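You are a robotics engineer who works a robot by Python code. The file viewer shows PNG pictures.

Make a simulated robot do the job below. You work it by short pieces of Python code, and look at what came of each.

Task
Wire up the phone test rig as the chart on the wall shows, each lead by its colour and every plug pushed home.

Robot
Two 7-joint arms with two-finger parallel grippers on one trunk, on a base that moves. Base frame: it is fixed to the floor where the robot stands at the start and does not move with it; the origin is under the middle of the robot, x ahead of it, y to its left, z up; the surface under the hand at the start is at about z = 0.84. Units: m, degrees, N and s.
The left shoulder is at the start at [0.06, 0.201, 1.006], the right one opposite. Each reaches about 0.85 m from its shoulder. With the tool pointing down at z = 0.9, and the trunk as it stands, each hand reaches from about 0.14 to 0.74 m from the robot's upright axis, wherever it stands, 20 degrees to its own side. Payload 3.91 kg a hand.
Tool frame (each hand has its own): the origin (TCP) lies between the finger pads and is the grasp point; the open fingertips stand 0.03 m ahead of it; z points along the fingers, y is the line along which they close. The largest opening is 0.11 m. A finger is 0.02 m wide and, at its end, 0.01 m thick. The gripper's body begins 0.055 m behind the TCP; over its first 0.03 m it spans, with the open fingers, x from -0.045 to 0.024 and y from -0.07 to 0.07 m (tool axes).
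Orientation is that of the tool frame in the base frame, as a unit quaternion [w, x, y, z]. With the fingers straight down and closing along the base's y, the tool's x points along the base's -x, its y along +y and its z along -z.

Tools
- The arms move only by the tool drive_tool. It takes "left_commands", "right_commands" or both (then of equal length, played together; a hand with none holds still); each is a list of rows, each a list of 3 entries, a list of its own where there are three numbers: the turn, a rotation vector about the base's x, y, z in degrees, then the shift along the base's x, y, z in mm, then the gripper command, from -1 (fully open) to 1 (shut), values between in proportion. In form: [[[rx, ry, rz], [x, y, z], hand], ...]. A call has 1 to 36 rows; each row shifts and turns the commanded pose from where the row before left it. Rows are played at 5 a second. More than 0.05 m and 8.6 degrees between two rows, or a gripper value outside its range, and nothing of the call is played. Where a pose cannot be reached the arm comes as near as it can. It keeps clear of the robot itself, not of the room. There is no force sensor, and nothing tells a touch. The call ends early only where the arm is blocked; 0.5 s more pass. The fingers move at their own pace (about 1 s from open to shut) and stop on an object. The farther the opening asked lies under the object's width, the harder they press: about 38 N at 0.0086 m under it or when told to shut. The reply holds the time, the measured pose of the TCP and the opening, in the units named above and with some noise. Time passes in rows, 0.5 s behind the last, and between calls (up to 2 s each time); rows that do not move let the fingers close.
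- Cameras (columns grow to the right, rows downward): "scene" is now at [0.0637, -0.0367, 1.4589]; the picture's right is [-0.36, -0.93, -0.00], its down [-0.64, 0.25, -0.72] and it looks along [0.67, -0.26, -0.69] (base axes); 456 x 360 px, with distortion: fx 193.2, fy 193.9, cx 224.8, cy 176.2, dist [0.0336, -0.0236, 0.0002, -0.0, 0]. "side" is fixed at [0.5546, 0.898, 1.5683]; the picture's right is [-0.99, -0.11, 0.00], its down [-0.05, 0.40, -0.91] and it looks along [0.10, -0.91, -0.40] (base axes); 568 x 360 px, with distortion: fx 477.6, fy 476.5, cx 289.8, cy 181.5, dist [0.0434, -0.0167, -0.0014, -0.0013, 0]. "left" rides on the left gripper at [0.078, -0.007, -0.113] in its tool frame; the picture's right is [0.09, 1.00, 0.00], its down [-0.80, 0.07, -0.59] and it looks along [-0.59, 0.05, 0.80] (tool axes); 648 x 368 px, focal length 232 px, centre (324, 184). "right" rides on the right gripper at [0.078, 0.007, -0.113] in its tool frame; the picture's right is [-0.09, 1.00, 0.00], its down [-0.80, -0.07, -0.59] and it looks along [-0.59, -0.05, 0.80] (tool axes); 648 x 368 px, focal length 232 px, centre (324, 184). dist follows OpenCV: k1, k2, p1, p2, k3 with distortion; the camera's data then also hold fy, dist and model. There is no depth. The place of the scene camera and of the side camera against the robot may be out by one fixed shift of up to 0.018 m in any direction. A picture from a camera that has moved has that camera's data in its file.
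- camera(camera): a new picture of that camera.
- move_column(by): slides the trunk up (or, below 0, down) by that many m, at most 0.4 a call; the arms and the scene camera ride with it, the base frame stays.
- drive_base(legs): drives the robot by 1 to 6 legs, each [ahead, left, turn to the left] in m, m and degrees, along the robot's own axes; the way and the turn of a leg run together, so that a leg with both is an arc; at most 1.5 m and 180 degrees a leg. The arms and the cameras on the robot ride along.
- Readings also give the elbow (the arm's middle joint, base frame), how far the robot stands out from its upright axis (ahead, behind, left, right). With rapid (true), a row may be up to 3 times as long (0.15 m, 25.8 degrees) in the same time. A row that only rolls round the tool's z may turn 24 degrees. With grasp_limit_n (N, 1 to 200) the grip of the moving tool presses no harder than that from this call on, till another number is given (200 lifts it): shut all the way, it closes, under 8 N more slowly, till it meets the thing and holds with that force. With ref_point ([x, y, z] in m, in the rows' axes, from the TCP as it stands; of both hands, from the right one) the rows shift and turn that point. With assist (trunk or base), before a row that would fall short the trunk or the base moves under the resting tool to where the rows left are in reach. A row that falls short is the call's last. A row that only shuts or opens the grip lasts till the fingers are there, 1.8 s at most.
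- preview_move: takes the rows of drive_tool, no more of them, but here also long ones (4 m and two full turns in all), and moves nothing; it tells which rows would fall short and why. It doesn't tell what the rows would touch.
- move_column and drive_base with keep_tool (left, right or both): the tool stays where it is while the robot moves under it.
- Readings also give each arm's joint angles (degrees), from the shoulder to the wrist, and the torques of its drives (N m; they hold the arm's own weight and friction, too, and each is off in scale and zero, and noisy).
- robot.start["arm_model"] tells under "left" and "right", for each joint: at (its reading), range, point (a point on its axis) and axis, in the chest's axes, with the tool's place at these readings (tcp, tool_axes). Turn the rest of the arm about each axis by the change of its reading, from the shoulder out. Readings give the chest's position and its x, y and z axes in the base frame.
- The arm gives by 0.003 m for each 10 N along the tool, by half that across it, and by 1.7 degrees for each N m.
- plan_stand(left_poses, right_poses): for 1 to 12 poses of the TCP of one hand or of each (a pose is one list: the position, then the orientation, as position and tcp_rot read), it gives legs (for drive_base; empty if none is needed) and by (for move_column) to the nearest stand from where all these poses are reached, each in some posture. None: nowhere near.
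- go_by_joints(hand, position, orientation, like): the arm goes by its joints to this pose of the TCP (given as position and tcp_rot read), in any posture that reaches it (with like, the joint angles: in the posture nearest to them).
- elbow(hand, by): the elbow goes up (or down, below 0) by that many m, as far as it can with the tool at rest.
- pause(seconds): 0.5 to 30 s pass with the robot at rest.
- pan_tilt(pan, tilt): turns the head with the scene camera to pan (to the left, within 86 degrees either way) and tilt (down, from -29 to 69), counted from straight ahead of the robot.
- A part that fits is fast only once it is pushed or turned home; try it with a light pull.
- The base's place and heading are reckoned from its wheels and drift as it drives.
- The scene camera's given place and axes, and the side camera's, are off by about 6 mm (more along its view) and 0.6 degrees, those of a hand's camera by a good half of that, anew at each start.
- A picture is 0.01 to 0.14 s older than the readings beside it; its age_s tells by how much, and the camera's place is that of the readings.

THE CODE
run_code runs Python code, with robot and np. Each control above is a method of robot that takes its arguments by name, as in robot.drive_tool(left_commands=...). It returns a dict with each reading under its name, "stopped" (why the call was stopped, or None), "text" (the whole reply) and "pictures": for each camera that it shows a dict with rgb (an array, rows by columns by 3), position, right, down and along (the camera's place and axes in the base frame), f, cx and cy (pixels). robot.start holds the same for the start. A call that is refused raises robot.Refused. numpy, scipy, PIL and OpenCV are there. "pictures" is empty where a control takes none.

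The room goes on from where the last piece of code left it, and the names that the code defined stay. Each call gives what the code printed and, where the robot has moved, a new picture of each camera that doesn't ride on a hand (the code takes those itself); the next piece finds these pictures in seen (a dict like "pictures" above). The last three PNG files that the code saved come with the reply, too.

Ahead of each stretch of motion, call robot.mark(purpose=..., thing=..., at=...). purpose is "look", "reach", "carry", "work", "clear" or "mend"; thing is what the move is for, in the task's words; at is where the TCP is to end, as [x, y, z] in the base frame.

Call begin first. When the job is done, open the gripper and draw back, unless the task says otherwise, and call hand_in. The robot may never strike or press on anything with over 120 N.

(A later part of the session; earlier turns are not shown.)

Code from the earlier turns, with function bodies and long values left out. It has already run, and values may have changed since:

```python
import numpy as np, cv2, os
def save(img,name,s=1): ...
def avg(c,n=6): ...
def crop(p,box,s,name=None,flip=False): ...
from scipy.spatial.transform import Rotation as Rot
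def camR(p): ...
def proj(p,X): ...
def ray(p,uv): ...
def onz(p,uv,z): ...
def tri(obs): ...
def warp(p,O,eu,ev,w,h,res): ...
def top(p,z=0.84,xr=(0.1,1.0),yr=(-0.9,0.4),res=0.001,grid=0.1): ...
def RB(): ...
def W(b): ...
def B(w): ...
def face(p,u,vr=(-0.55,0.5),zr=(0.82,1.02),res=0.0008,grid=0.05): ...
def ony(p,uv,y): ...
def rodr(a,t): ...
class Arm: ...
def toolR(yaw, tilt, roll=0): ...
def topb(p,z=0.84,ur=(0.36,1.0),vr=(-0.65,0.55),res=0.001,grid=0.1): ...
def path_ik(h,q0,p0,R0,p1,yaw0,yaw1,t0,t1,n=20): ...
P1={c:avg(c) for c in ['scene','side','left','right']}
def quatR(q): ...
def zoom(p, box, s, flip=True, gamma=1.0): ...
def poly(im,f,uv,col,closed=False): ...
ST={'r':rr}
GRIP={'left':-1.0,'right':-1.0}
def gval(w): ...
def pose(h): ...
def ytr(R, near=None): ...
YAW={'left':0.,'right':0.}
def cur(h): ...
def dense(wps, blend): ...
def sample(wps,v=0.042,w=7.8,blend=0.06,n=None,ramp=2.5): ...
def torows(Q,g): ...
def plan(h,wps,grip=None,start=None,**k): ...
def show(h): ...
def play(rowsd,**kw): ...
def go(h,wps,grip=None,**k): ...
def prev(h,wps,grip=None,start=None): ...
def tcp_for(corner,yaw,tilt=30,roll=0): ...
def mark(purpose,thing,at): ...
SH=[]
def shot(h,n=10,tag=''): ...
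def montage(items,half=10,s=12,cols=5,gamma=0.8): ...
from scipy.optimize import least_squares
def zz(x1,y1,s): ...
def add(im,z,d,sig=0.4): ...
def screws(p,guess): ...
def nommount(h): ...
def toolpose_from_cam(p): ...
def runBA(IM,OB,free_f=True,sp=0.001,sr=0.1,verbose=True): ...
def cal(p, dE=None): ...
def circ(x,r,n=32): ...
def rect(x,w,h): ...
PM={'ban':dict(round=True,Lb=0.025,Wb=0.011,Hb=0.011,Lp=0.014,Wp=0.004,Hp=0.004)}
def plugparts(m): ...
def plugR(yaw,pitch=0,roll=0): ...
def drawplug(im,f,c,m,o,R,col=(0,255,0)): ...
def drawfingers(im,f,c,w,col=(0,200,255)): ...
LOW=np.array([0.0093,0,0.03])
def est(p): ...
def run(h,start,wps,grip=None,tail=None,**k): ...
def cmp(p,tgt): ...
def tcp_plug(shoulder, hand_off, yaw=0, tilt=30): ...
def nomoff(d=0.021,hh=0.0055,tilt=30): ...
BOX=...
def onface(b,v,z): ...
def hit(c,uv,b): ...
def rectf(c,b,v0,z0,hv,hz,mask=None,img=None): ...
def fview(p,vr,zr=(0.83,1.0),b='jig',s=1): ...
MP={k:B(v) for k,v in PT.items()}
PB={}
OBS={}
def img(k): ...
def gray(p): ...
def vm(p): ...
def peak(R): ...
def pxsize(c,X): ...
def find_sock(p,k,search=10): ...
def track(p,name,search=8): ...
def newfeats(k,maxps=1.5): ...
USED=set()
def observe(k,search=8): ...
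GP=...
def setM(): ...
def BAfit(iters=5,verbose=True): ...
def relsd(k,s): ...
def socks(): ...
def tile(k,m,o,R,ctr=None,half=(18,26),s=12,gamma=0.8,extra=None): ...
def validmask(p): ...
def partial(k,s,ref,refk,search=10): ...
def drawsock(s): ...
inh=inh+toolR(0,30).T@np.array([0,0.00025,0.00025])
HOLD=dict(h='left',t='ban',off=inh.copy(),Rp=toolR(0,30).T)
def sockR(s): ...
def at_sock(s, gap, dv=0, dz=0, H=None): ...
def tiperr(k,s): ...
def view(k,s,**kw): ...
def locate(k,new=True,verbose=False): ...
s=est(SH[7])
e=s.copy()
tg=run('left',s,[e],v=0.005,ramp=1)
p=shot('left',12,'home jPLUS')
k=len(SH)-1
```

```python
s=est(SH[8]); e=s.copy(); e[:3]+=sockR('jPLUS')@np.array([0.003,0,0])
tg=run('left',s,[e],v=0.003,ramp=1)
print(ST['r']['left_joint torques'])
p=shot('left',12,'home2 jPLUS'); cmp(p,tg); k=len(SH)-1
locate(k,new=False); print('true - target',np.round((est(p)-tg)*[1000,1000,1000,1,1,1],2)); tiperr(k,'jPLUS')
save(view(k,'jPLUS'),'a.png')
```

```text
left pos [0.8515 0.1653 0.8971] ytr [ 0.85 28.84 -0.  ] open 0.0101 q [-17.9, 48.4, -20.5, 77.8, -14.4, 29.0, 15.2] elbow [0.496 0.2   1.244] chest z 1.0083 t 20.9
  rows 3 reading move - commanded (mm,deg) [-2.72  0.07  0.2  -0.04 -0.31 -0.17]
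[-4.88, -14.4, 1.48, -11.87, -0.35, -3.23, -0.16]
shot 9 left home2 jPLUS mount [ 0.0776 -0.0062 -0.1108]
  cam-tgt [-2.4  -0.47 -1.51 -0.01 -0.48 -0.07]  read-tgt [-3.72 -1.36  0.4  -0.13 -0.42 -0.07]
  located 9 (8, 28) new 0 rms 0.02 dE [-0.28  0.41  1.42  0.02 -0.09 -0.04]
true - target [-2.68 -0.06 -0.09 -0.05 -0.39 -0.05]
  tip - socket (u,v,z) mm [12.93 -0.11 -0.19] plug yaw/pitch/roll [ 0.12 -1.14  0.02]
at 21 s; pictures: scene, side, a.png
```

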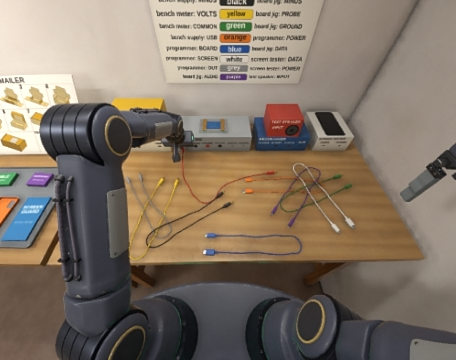

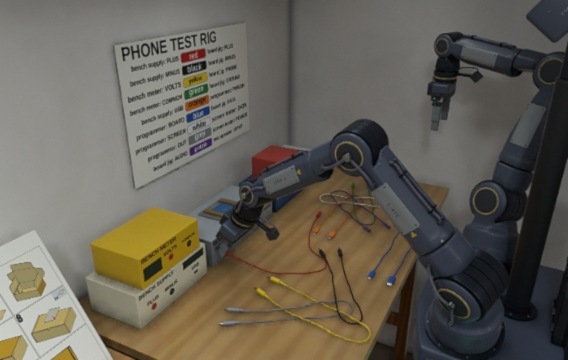

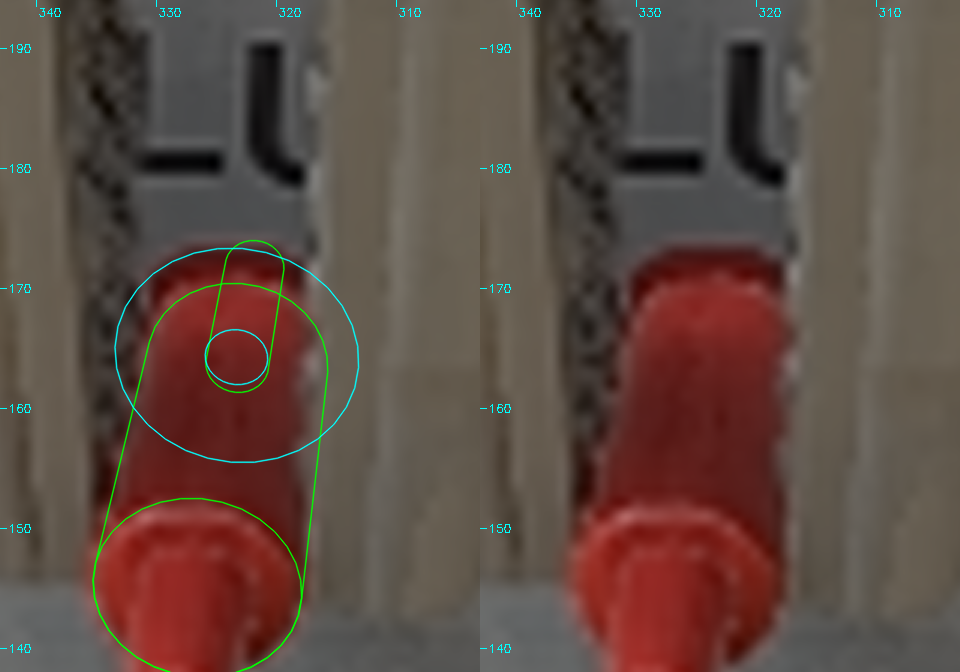

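```python
s=est(SH[9]); e=s.copy(); e[:3]+=sockR('jPLUS')@np.array([-0.0085,0,0])
tg=run('left',s,[e],v=0.005,ramp=1)
print(ST['r']['left_joint torques'])
p=shot('left',12,'pull jPLUS'); k=len(SH)-1
locate(k,new=False); tiperr(k,'jPLUS')
save(view(k,'jPLUS'),'a.png')
```

```text
left pos [0.851  0.1653 0.8967] ytr [ 0.94 29.9   0.04] open 0.0101 q [-18.6, 47.9, -21.2, 79.4, -14.8, 27.0, 15.9] elbow [0.491 0.198 1.245] chest z 1.0074 t 21.7
  rows 3 reading move - commanded (mm,deg) [ 7.96  0.13 -0.4   0.09  1.06  0.05]
[-6.69, -13.92, 2.05, -5.97, 0.0, -0.41, -0.01]
shot 10 left pull jPLUS mount [ 0.0767 -0.0056 -0.1117]
  located 10 (8, 30) new 0 rms 0.02 dE [-0.41  0.04  0.26  0.05 -0.03 -0.04]
  tip - socket (u,v,z) mm [12.88 -0.1   0.04] plug yaw/pitch/roll [ 0.13 -0.22 -0.  ]
at 22 s; pictures: scene, side, a.png
```

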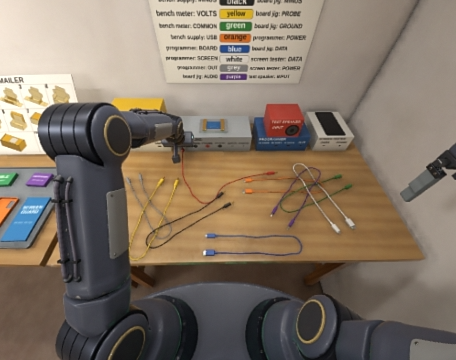

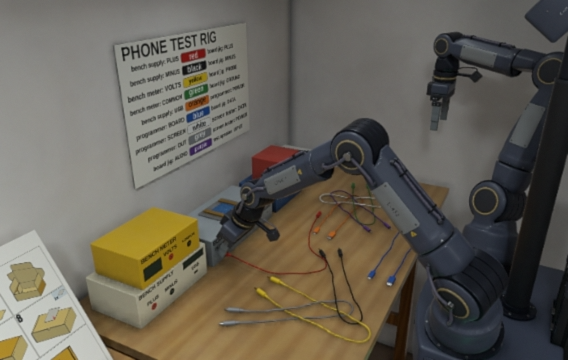

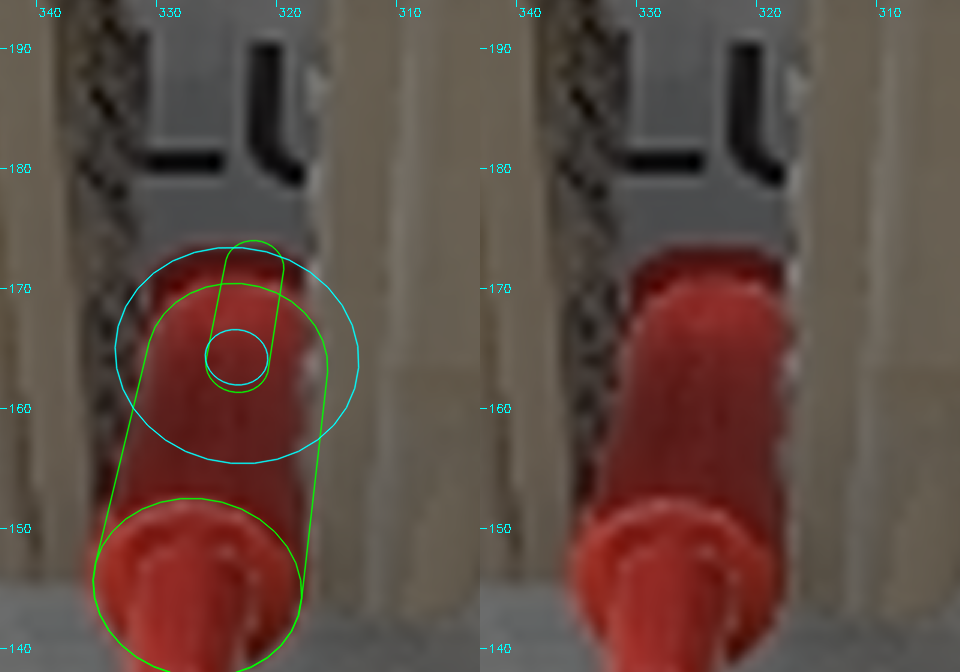

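```python
def benchcam(p):
    q=dict(p); q['position']=B(p['position'])
    for k in ('right','down','along'): q[k]=B(p[k])
    return q
sc=benchcam(P1['scene']); sd=benchcam(P1['side'])
sc['position']=sc['position']+[0.015,-0.003,0]; sd['position']=sd['position']+[0.003,0.02,0]
def montage2(items,half=8,s=10,cols=8):
    tiles=[]
    for p,uv,name in items:
        x,y=int(round(uv[0])),int(round(uv[1])); im,f=zoom(p,(x-half,y-half,x+half,y+half),s,flip=False)
        cv2.putText(im,'%s %d,%d'%(name,x-half,y-half),(4,im.shape[0]-5),0,0.42,(255,255,0),1); im[-1]=0; im[:,-1]=0; tiles.append(im)
    while len(tiles)%cols: tiles.append(np.zeros_like(tiles[0]))
    return np.vstack([np.hstack(tiles[i:i+cols]) for i in range(0,len(tiles),cols)])
def blob(p,uv,rad=7):
    # centre of the thickest non-background blob near uv
    x,y=int(round(uv[0])),int(round(uv[1])); im=p['rgb'][y-rad-5:y+rad+6,x-rad-5:x+rad+6].astype(np.float32)
    d=np.linalg.norm(im-np.median(im.reshape(-1,3),0),axis=2); d=cv2.GaussianBlur(d,(0,0),1.6)[5:-5,5:-5]
    j,i=np.unravel_index(np.argmax(d),d.shape); m=(d>0.72*d.max()).astype(np.uint8); n,lab=cv2.connectedComponents(m); w=(d-0.72*d.max())*(lab==lab[j,i])
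    yy,xx=np.mgrid[:d.shape[0],:d.shape[1]]; return np.array([x-rad+(w*xx).sum()/w.sum(),y-rad+(w*yy).sum()/w.sum()])
def pnp(c,names,rad):
    uv=np.array([blob(c,proj(c,MP[n]),rad) for n in names]); X=np.array([MP[n] for n in names]); C0=camR(c)
    def mk(x):
        q=dict(c); C=C0@Rot.from_rotvec(x[3:]).as_matrix().T; q.update(position=c['position']+x[:3],right=C[0],down=C[1],along=C[2]); return q
    s=least_squares(lambda x:np.r_[((proj(mk(x),X)-uv)/0.4).ravel(),x[:3]/0.015,x[3:]/0.02],np.zeros(6),loss='cauchy')
    q=mk(s.x); print(np.round(s.x[:3]*1000,1),np.round(np.degrees(s.x[3:]),2),{n:np.round(e,1).tolist() for n,e in zip(names,proj(q,X)-uv)}); return q
nm=['red1','red2','orA','orC','blA','blC','bk1','bk2','ye1','ye2','gn1','gn2','pu1','pu2','whA','whC']
SC=pnp(sc,nm,4); SC=pnp(SC,nm+['PROBE','jMINUS','jPLUS','sMINUS','tPOWER'],3)
SD=pnp(sd,nm[:10],6); SD=pnp(SD,nm+['PROBE','jMINUS','jPLUS','GROUND','sMINUS','sPLUS','VOLTS'],3)
SC0=benchcam(P1['scene'])
def fixed(c,n=5):
    p=avg(c,n); q=dict(SC if c=='scene' else SD); q['rgb']=p['rgb']
    if c=='scene': q['position']=SC['position']+[0,0,ST['r']['chest position'][2]-1.0086]
    return q
def topv(c,z=0.843,ur=(0.38,0.95),vr=(-0.65,0.55),res=0.001,grid=0.1):
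    w=int(round((vr[1]-vr[0])/res)); h=int(round((ur[1]-ur[0])/res))
    im=warp(c,[ur[1],vr[1],z],[0,-1,0],[-1,0,0],w,h,res)
    for v in np.arange(np.ceil(vr[0]/grid)*grid,vr[1],grid):
        x=int(round((vr[1]-v)/res)); cv2.line(im,(x,0),(x,8),(0,255,255),1); cv2.putText(im,'%.3g'%round(v,3),(x+2,18),0,0.4,(0,255,255),1)
        for u in np.arange(np.ceil(ur[0]/grid)*grid,ur[1],grid): cv2.drawMarker(im,(x,int(round((ur[1]-u)/res))),(0,255,255),cv2.MARKER_CROSS,5,1)
    for u in np.arange(np.ceil(ur[0]/grid)*grid,ur[1],grid):
        y=int(round((ur[1]-u)/res)); cv2.line(im,(0,y),(8,y),(0,255,255),1); cv2.putText(im,'%.3g'%round(u,3),(10,y+3),0,0.4,(0,255,255),1)
    return im
def overview(name='top.png',**k): save(np.vstack([topv(fixed('scene'),**k),topv(fixed('side'),**k)]),name)
overview()
```

```text
[-7.4 13.1 -2.1] [-1.27 -0.7   0.26] {'red1': [0.1, 0.3], 'red2': [-0.2, -0.2], 'orA': [0.0, -0.1], 'orC': [-0.3, 0.2], 'blA': [0.3, -0.3], 'blC': [0.0, -0.1], 'bk1': [0.7, -0.1], 'bk2': [0.8, -0.2], 'ye1': [-0.1, 0.1], 'ye2': [-0.6, 0.2], 'gn1': [0.1, -0.4], 'gn2': [0.3, -0.3], 'pu1': [-0.6, 1.4], 'pu2': [0.0, 0.6], 'whA': [-0.6, 0.2], 'whC': [0.0, 0.4]}
[2.5 3.  0.5] [-0.23  0.24 -0.07] {'red1': [0.2, 0.1], 'red2': [-0.3, -0.4], 'orA': [0.1, -0.0], 'orC': [-0.2, -0.0], 'blA': [0.0, -0.4], 'blC': [0.3, -0.1], 'bk1': [0.8, -0.2], 'bk2': [0.8, -0.3], 'ye1': [-0.2, -0.2], 'ye2': [-0.7, -0.0], 'gn1': [-0.0, -0.4], 'gn2': [0.2, -0.3], 'pu1': [-0.2, 0.8], 'pu2': [0.1, 0.4], 'whA': [-0.8, 0.2], 'whC': [-0.1, 0.4], 'PROBE': [0.0, 1.3], 'jMINUS': [0.0, 0.5], 'jPLUS': [-0.0, 1.2], 'sMINUS': [-0.6, 0.3], 'tPOWER': [0.8, 1.9]}
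[  6.9 -13.5 -10.1] [-0.23  0.42  0.48] {'red1': [0.4, -0.1], 'red2': [0.1, -0.0], 'orA': [-1.3, 0.6], 'orC': [-0.6, 0.9], 'blA': [0.1, -0.1], 'blC': [-0.8, 1.1], 'bk1': [-0.2, -0.7], 'bk2': [0.1, -0.5], 'ye1': [-0.0, 0.0], 'ye2': [0.3, 0.1]}
[-1.2 -1.5  6.8] [ 0.42 -0.08 -0.07] {'red1': [0.4, -1.0], 'red2': [0.0, -1.0], 'orA': [-1.1, 0.1], 'orC': [-0.7, -0.0], 'blA': [0.1, -1.1], 'blC': [-0.8, 0.1], 'bk1': [-0.2, -1.3], 'bk2': [0.0, -1.2], 'ye1': [0.2, -0.2], 'ye2': [0.5, -0.2], 'gn1': [-0.2, -1.0], 'gn2': [0.1, -1.2], 'pu1': [0.1, 0.3], 'pu2': [0.1, -0.0], 'whA': [-0.4, 0.4], 'whC': [0.2, 0.6], 'PROBE': [0.7, 0.7], 'jMINUS': [-0.0, 0.1], 'jPLUS': [-0.1, 0.0], 'GROUND': [-0.1, 0.1], 'sMINUS': [-0.1, -0.0], 'sPLUS': [-0.3, -0.0], 'VOLTS': [0.2, 0.1]}
at 22 s; pictures: top.png
```

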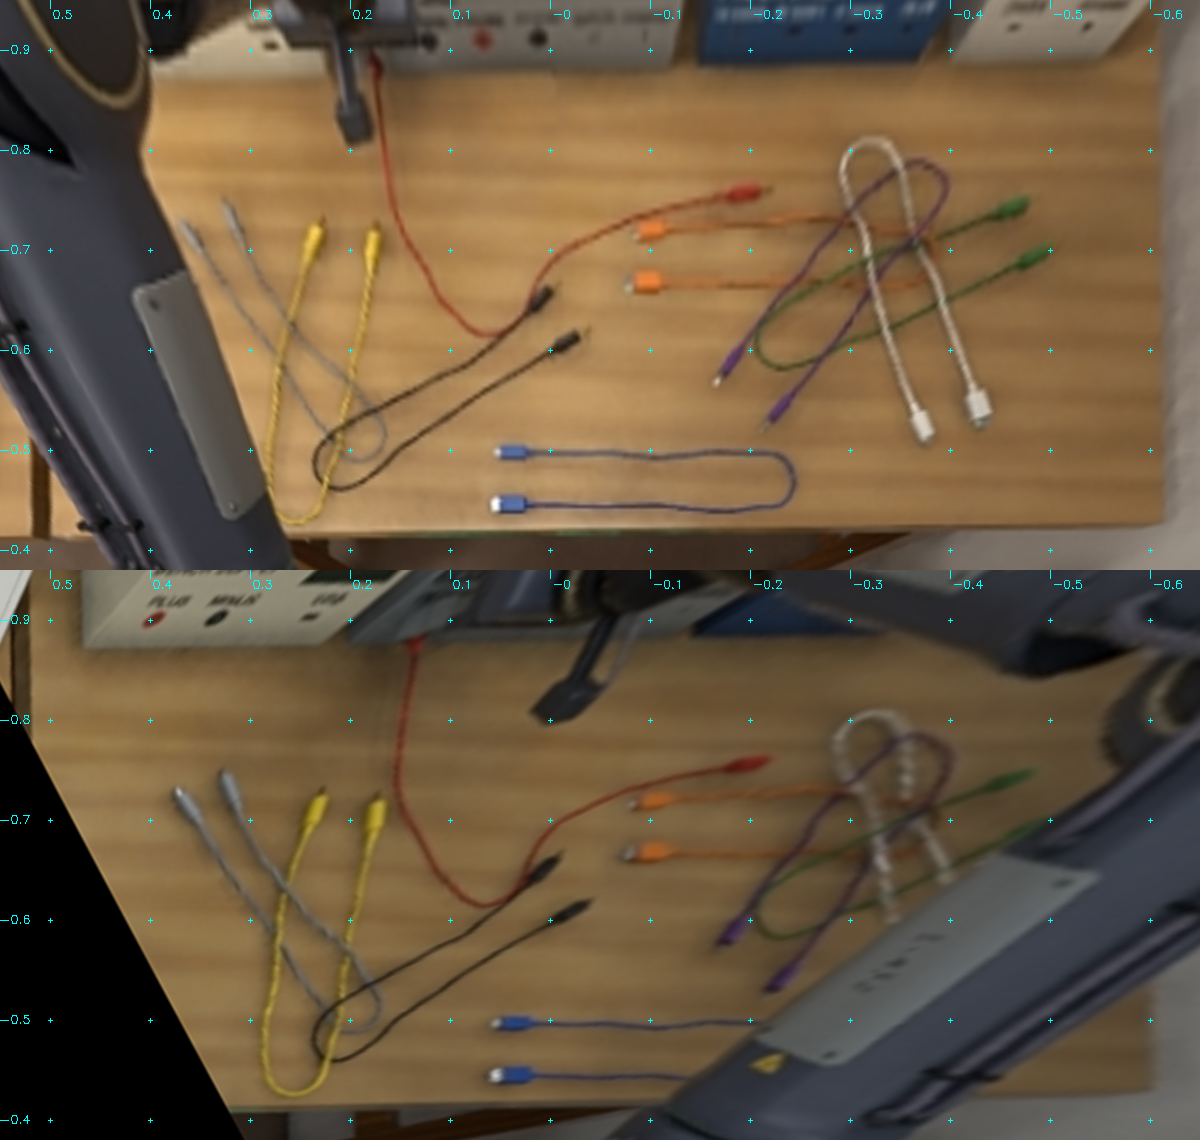

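```python
USED.add('jPLUS')
_shot=shot
def shot(h,n=12,tag=''):
    p=avg(h,n); p['h']=h; p['tag']=tag; p['rd']={k:v for k,v in ST['r'].items() if k not in('pictures','text')}; p['used']=set(USED)
    # first guess of the pose error: half way between the camera's data and the TCP reading
    p['dE']=np.zeros(6); c=cal(p); pr,Rr=pose(h)
    p['dE']=np.r_[0.5*(pr-c['tcp']),0.3*Rot.from_matrix(Rr@c['R'].T).as_rotvec()]
    SH.append(p); print('shot',len(SH)-1,h,tag); return len(SH)-1
def shoulder_from_centre(c,yaw,t): return np.array([c[0],c[1],GP['zt']+PM[t]['Hb']/2])+plugR(yaw)@np.array([PM[t]['Lb']/2,0,0])
def grasp_pose(sh,yaw,d=0.021,tilt=30,dz=0):
    corner=np.array([sh[0],sh[1],GP['zt']+0.0004+dz])-plugR(yaw)@np.array([d,0,0]); return tcp_for(corner,yaw,tilt)
def release_rows(h,w=0.03): return [[[0,0,0],[0,0,0],gval(w)]]
def leave(h,s,wps,w0=0.03,w1=None,back=0.05,other=None,**k):
    # open, back out along the fingers, then flow on to wps
    out=s.copy(); out[:3]-=toolR(*s[3:])[:,2]*back
    Q,rows=plan(h,[out]+wps,gval(w0),start=s,**k)
    if w1 is not None:
        for r_ in rows[4:]: r_[2]=gval(w1)
    d={h:release_rows(h,w0)+rows}
    if other: d.update(other)
    play(d); YAW[h]=Q[-1,3]; show(h); return Q[-1]
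g=grasp_pose(shoulder_from_centre((0.757,-0.196),-83,'ban'),-83); hv=g+[0,0,0.035,0,0,0]
mark('reach','red lead',g)
tg=leave('left',est(SH[10]),[np.r_[0.765,0.0,0.955,-45,30,0],hv+[0,0.01,0.03,0,0,0],hv],w0=0.028)
k=shot('left',tag='hover red2'); cmp(SH[k],tg)
save(zoom(SH[k],(0,0,648,368),2)[0],'a.png')
crop(avg('side'),(195,215,275,275),10,'b.png')
```

```text
left pos [ 0.7519 -0.1839  0.9058] ytr [-8.350e+01  2.991e+01  6.000e-02] open 0.0282 q [-20.5, 65.6, 20.7, 59.1, -15.9, 49.7, -45.8] elbow [0.544 0.141 1.176] chest z 1.0075 t 25.7
shot 11 left hover red2
  cam-tgt [-4.69 -1.09  1.43 -0.45 -0.23  0.03]  read-tgt [-3.27 -2.78  1.08 -0.5  -0.09  0.06]
at 26 s; pictures: scene, side, a.png, b.png
```

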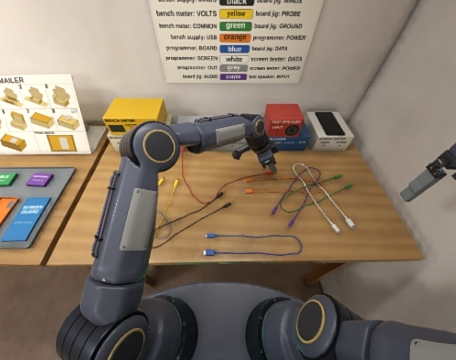

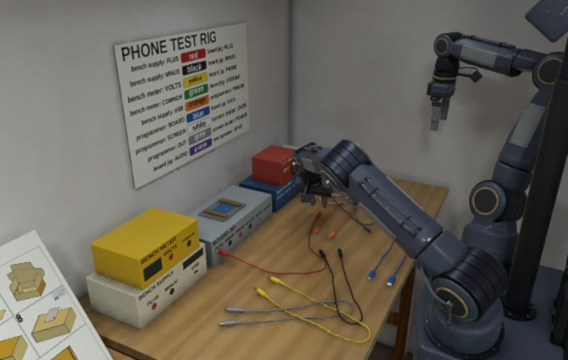

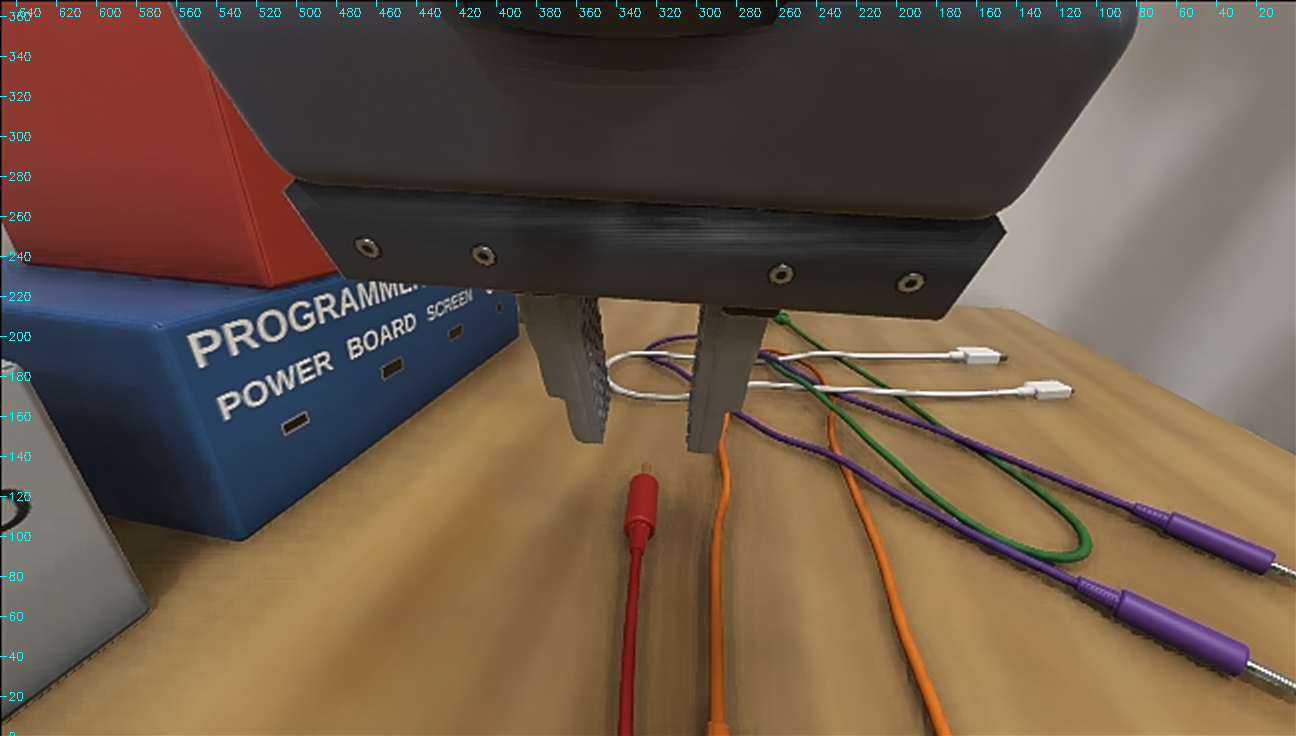

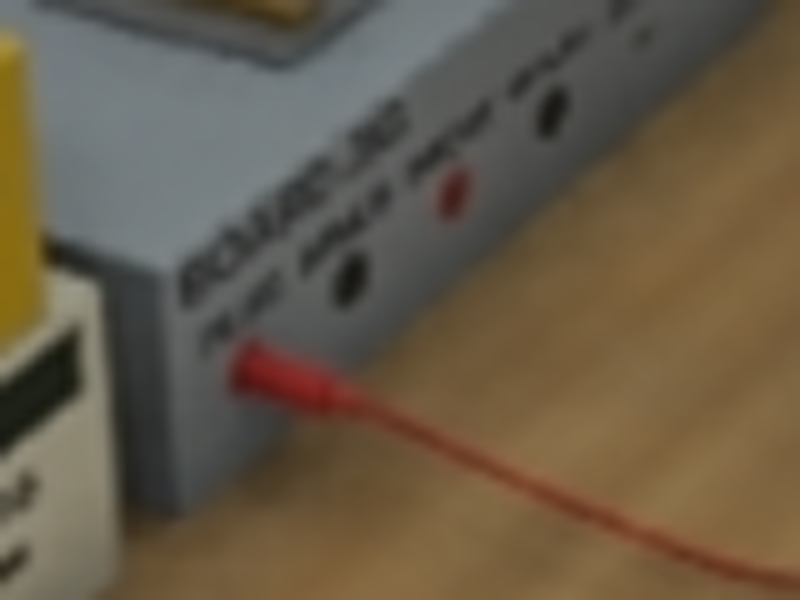

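```python
from scipy.optimize import minimize
PM['ban'].update(Lr=0.012,Wr=0.0065)
def sil(c,m,o,R,box,ss=3):
    x0,y0,x1,y1=box; im=np.zeros(((y1-y0)*ss,(x1-x0)*ss),np.uint8)
    parts=[plugparts(m)[0],(circ(-m['Lb'],m['Wr']/2),circ(-m['Lb']-m['Lr'],0.0025)),(circ(-m['Lb']-m['Lr'],0.0018),circ(-m['Lb']-m['Lr']-0.006,0.0018))]
    for a,b in parts:
        P=(proj(c,np.vstack([a,b])@R.T+o)-[x0,y0]+0.5)*ss-0.5
        if not np.isfinite(P).all(): continue
        cv2.fillConvexPoly(im,cv2.convexHull(np.round(P*16).astype(np.int32)),255,cv2.LINE_AA,4)
    return cv2.resize(im.astype(np.float32)/255,(x1-x0,y1-y0),interpolation=cv2.INTER_AREA)
def chroma(x): x=np.asarray(x,np.float32)+8; return x/x.sum(-1,keepdims=True)
FG={'red':(170,35,35),'black':(40,38,38),'yellow':(225,200,50),'green':(45,115,50),'orange':(225,105,30),'blue':(50,80,160),'white':(220,215,205),'grey':(125,125,125),'purple':(95,45,130)}
def fitplug(k,col,t,sh,yaw,rng=0.016,yr=20,z=None):
    p=SH[k]; c=cal(p); m=PM[t]; z=GP['zt']+m['Hb']/2 if z is None else z
    u=proj(c,np.array([sh[0],sh[1],z])-plugR(yaw)@np.array([m['Lb']*0.7,0,0])).astype(int)
    box=(max(u[0]-50,0),max(u[1]-55,0),min(u[0]+50,648),min(u[1]+50,368)); im=p['rgb'][box[1]:box[3],box[0]:box[2]]; w=(vm(p)[box[1]:box[3],box[0]:box[2]]>0).astype(np.float32)
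    ch=chroma(im); bg=np.median(ch[w>0],0); d=chroma(FG[col])-bg; a=(ch-bg)@d/(d@d); off=np.linalg.norm(ch-bg-a[...,None]*d,axis=2)/np.linalg.norm(d)
    a=a*(off<0.7); top_=np.percentile(a[(a>0.5)&(w>0)],50) if ((a>0.5)&(w>0)).sum()>20 else 1; F=np.clip((a/top_-0.2)/0.6,0,1).astype(np.float32)
    def cost(x): S=sil(c,m,np.array([x[0]/1000,x[1]/1000,z]),plugR(x[2]),box); return float((w*(S-F)**2).sum())
    best=[]
    for dy in np.arange(-yr,yr+1,10):
        S=sil(c,m,np.array([sh[0],sh[1],z]),plugR(yaw+dy),box); pad=int(rng*1300)
        ys,xs=np.nonzero(S>0.05); T=S[ys.min():ys.max()+1,xs.min():xs.max()+1]
        Rr=cv2.matchTemplate(np.pad((2*F-1)*w,pad),T,cv2.TM_CCORR)[ys.min():ys.min()+2*pad+1,xs.min():xs.min()+2*pad+1]
        j,i=np.unravel_index(np.argmax(Rr),Rr.shape); X=onz(c,proj(c,np.array([sh[0],sh[1],z]))+[i-pad,j-pad],z); x=[X[0]*1000,X[1]*1000,yaw+dy]; best.append((cost(x),x))
    best.sort(key=lambda b:b[0])
    r=min([minimize(cost,b[1],method='Nelder-Mead',options=dict(initial_simplex=np.array(b[1])+np.vstack([np.zeros(3),np.diag([1.5,1.5,4])]),xatol=0.05,fatol=0.05)) for b in best[:2]],key=lambda r:r.fun)
    o=np.array([r.x[0]/1000,r.x[1]/1000,z]); print('  plug shoulder',np.round(o,4),'yaw %.1f'%r.x[2],'cost %.0f'%r.fun); return o,float(r.x[2])
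def plugview(k,t,o,yaw,half=(40,42),s=8):
    c=cal(SH[k]); u=proj(c,o-plugR(yaw)@np.array([0.012,0,0])); x,y=int(u[0]),int(u[1]); box=(x-half[0],y-half[1],x+half[0],y+half[1])
    im,f=zoom(c,box,s,gamma=0.8); drawplug(im,f,c,PM[t],o,plugR(yaw)); return np.hstack([im,zoom(c,box,s,gamma=0.8)[0]])
# tighten the photometric sigmas: their residuals are far below 0.1 px
_observe=observe
def observe(k,search=8):
    r=_observe(k,search)
    for key in OBS:
        if key[0]==k and OBS[key][1] in(0.15,0.2):
            ps=pxsize(cal(img(k)),MP[key[1]]); OBS[key]=(OBS[key][0],0.081 if ps<1.5 else 0.151)
    return r
for kk in (3,4,5,6,7,8,9,10): observe(kk,5)
for n,uv in {'whA':(157.5,190.8),'whC':(122.7,173.4)}.items(): OBS[(k,n)]=(np.array(uv),0.8)
locate(k,verbose=True); print(np.round(est(SH[k]),4))
o,yw=fitplug(k,'red','ban',shoulder_from_centre((0.757,-0.196),-83,'ban'),-83)
save(plugview(k,'ban',o,yw),'a.png')
```

```text
left rot [ 0.07 -0.46  0.36] t [ 4.3 -2.3 -1.4] f 232.5
right rot [ 0.08 -0.46 -0.24] t [ 2.7 -0.4 -3.6] f 232.7
zt 0.8391 {'supply': (np.float64(0.8771), np.float64(0.89)), 'meter': (np.float64(0.8769), np.float64(0.94)), 'jig': (np.float64(0.8822), np.float64(0.85)), 'prog': (np.float64(0.8849), np.float64(0.97)), 'spk': (np.float64(0.883), np.float64(0.85)), 'test': (np.float64(0.8825), np.float64(1.18))}
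n 388 rms 0.029 big []
  located 11 (3, 12) new 3 rms 0.24 dE [ 2.52  0.42  0.02 -0.05 -0.03  0.1 ]
[ 7.53000e-01 -1.81800e-01  9.06200e-01 -8.33486e+01  2.98276e+01
  5.95000e-02]
  plug shoulder [ 0.7568 -0.2074  0.8448] yaw -81.9 cost 299
at 26 s; pictures: a.png
```

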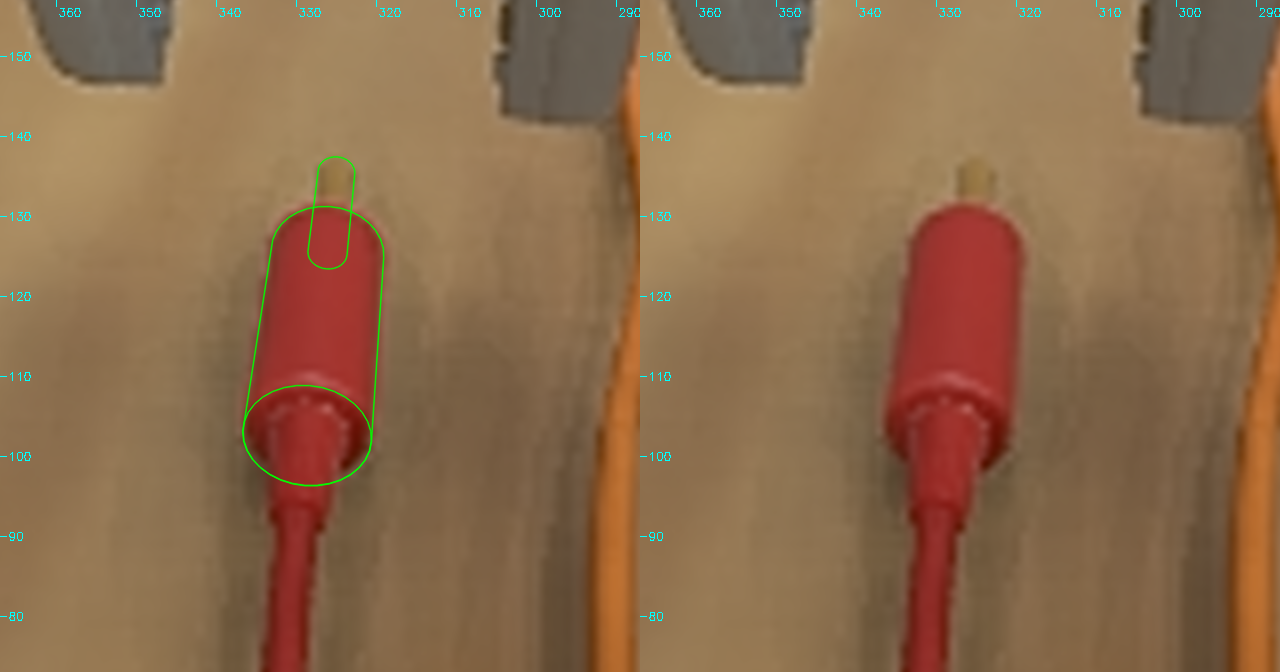

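```python
def grasp(h,k,o,yw,d=0.021,tilt=30,dz=-0.001,tag=''):
    s=est(SH[k]); g=grasp_pose(o,yw+360*np.round((s[3]-yw)/360),d,tilt,dz); t0=np.array(ST['r'][h+'_joint torques'])
    tg=run(h,s,[g+[0,0,0.012,0,0,0],g],tail=[GRIP[h],1.0],v=0.018,blend=0.008,ramp=1.5)
    print('  torque change',np.round(np.array(ST['r'][h+'_joint torques'])-t0,2))
    k2=shot(h,tag='grasp '+tag); cmp(SH[k2],tg); return k2,tg
k2,tg=grasp('left',k,o,yw,tag='red2')
locate(k2); c=cal(SH[k2]); print('true-tgt',np.round((est(SH[k2])-tg)*[1000,1000,1000,1,1,1],2),'corner above table mm',((c['tcp']+c['R']@LOW)[2]-GP['zt'])*1000)
def hold_from(k,t,o):
    c=cal(SH[k]); y,ti,ro=ytr(c['R']); off=c['R'].T@(o-c['tcp']); off[1]=0.0002
    HOLD.clear(); HOLD.update(h=SH[k]['h'],t=t,off=off,Rp=toolR(0,ti).T); print('  hold',np.round(toolR(0,ti)@(off-LOW)*1000,2),'tilt',round(ti,2))
hold_from(k2,'ban',o)
save(view(k2,None),'a.png')
```

```text
left pos [ 0.754  -0.1818  0.8709] ytr [-81.86  30.12  -0.1 ] open 0.0104 q [-19.3, 67.8, 19.7, 61.4, -16.2, 44.5, -45.4] elbow [0.549 0.139 1.161] chest z 1.0075 t 27.6
  rows 6 reading move - commanded (mm,deg) [ 2.2   0.01  2.18  0.15  0.04 -0.1 ]
  torque change [ 0.25  2.21 -0.6   1.19 -0.02  0.19 -0.02]
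shot 12 left grasp red2
  cam-tgt [ 0.85  0.01  2.17 -0.03  0.2  -0.06]  read-tgt [ 1.1  -2.09  1.81  0.    0.12 -0.1 ]
  located 12 (1, 6) new 0 rms 0.03 dE [ 0.21  0.87  0.18  0.03 -0.01  0.04]
true-tgt [ 1.06  0.88  2.35  0.01  0.17 -0.05] corner above table mm 1.6903695393910567
  hold [21.63  0.2   3.98] tilt 30.17
at 28 s; pictures: scene, side, a.png
```

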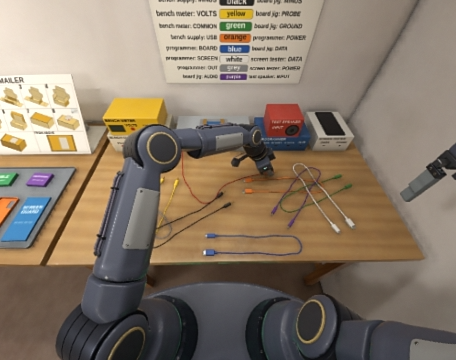

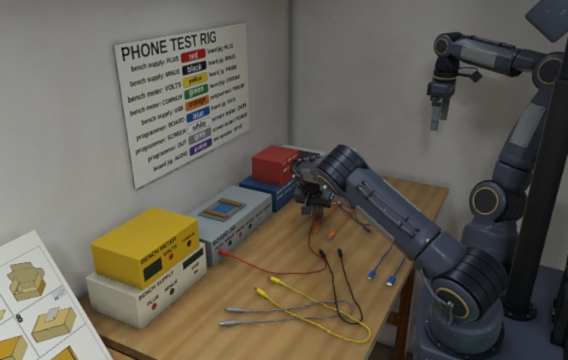

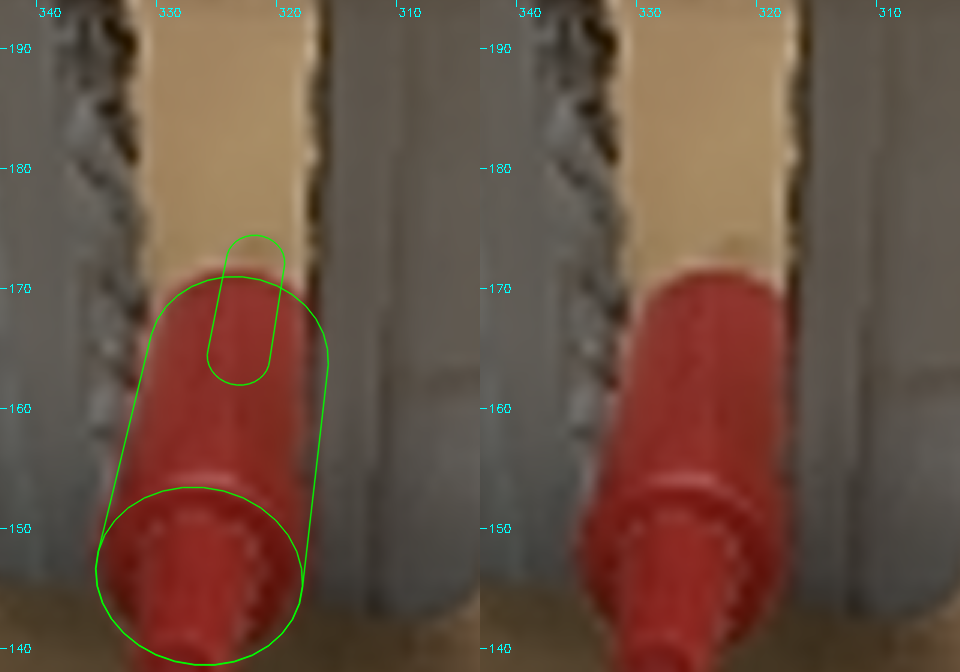

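```python
TOUCH={'left':0.0017,'right':0.0017}
def adj(along=0,up=0,side=0,pitch=0,yaw=0):
    # shift the held plug (mm, in its own axes) and turn it about its shoulder
    HOLD['off']=HOLD['off']+HOLD['Rp']@np.array([along,side,up])/1000; HOLD['Rp']=HOLD['Rp']@plugR(yaw,pitch)
adj(along=0.6,side=0.15)
def at_pt(sh,yaw,tilt=None):
    R=toolR(yaw,30 if tilt is None else tilt); return np.r_[np.asarray(sh)-R@HOLD['off'],yaw,30 if tilt is None else tilt,0]
mark('carry','red lead',at_sock('sPLUS',-0.014))
s=est(SH[k2]); s[2]-=0.002
tg=run('left',s,[s+[0.005,0,0.05,5,0,0],at_pt([0.83,-0.05,0.915],-20),at_pt([0.84,0.12,0.915],0),at_pt([0.84,0.30,0.91],0)])
overview()
```

```text
left pos [0.8123 0.2958 0.937 ] ytr [-2.000e-02  3.017e+01  1.100e-01] open 0.0104 q [-2.4, 33.3, -14.8, 85.9, -11.3, 28.9, -4.2] elbow [0.439 0.283 1.275] chest z 1.0075 t 32.0
  rows 19 reading move - commanded (mm,deg) [ 1.46 -0.91 -1.17 -0.01  0.22  0.16]
at 32 s; pictures: scene, side, top.png
```

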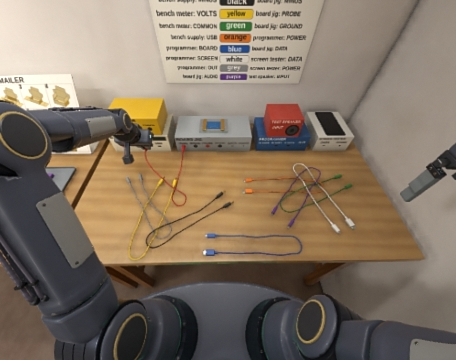

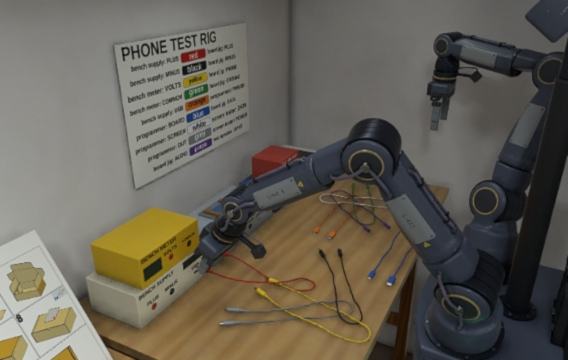

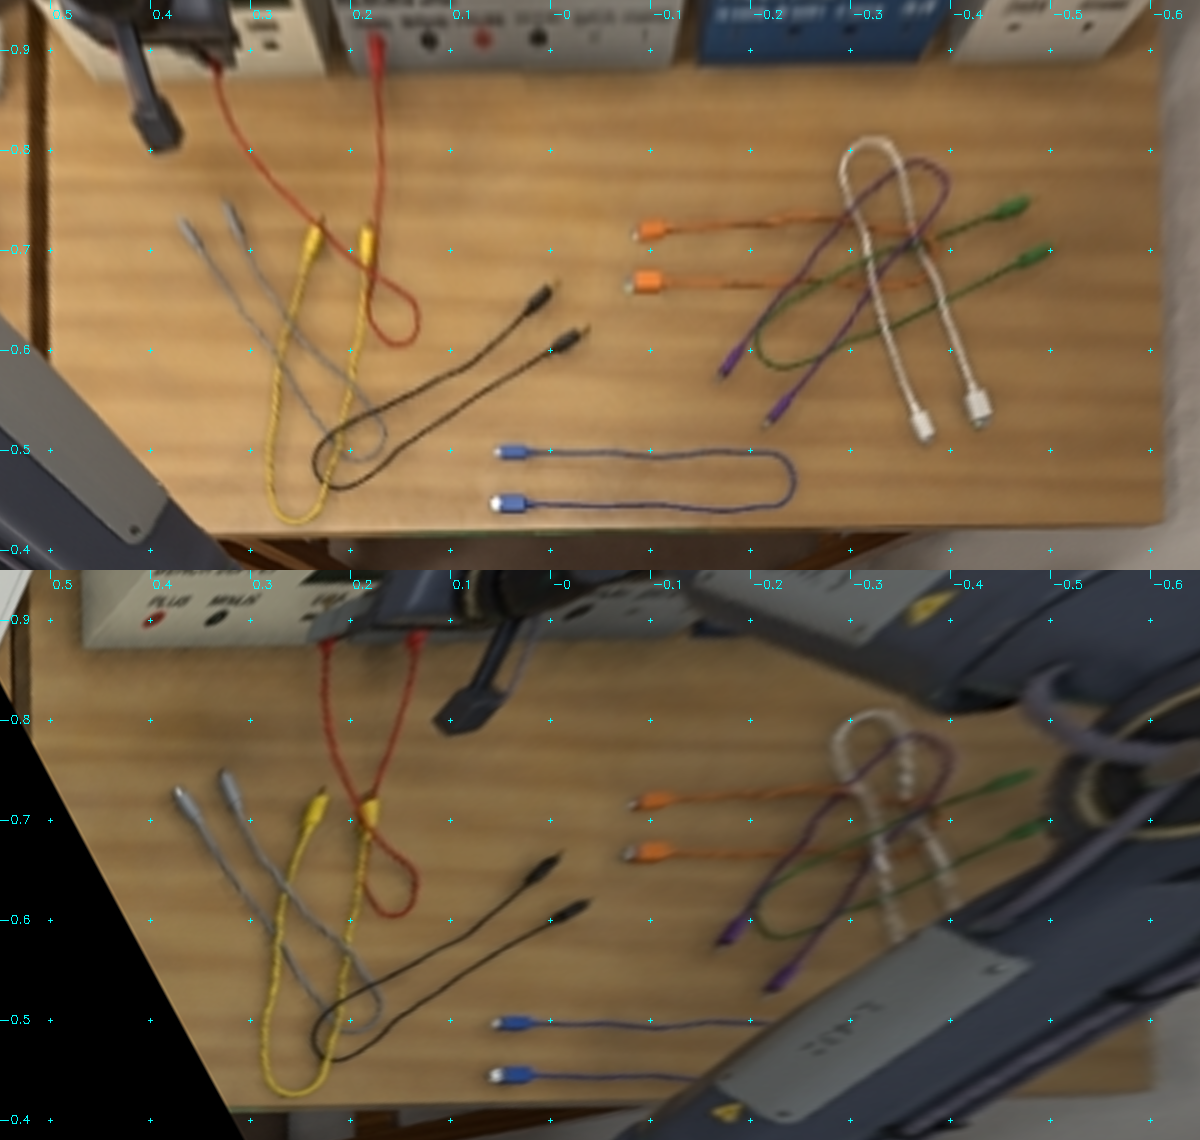

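```python
pre=at_sock('sPLUS',0.008)
tg=run('left',tg,[at_pt([0.845,0.415,0.895],0),pre],blend=0.03)
k=shot('left',tag='near sPLUS'); cmp(SH[k],tg)
locate(k,verbose=True); tiperr(k,'sPLUS'); print(relsd(k,'sPLUS'))
save(view(k,'sPLUS'),'a.png'); save(zoom(SH[k],(0,0,648,368),2)[0],'b.png')
overview(vr=(-0.1,0.55))
```

```text
left pos [0.8247 0.4158 0.8953] ytr [ 0.78 30.4  -0.06] open 0.0104 q [18.6, 39.3, -5.5, 74.3, -4.2, 30.8, -22.8] elbow [0.46  0.351 1.228] chest z 1.0075 t 34.4
  rows 6 reading move - commanded (mm,deg) [-1.53  0.38 -1.16 -0.1   0.06 -0.17]
shot 13 left near sPLUS
  cam-tgt [-0.23 -1.95 -0.07 -0.14  0.06 -0.13]  read-tgt [-0.03 -3.5  -0.87 -0.11  0.23 -0.06]
left rot [ 0.11 -0.47  0.35] t [ 4.5 -2.3 -1.5] f 232.7
right rot [ 0.11 -0.46 -0.23] t [ 2.9 -0.4 -3.7] f 232.8
zt 0.8392 {'supply': (np.float64(0.8768), np.float64(0.93)), 'meter': (np.float64(0.8766), np.float64(0.98)), 'jig': (np.float64(0.882), np.float64(0.85)), 'prog': (np.float64(0.8847), np.float64(0.95)), 'spk': (np.float64(0.883), np.float64(0.85)), 'test': (np.float64(0.8827), np.float64(1.18))}
n 411 rms 0.029 big []
  located 13 (2, 9) new 5 rms 0.02 dE [ 0.32  0.17 -0.83  0.01 -0.03  0.03]
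  tip - socket (u,v,z) mm [-7.56 -1.44 -1.17] plug yaw/pitch/roll [-0.16  0.09 -0.11]
[1.09 0.32 0.67]
at 34 s; pictures: scene, side, a.png, b.png, top.png
```

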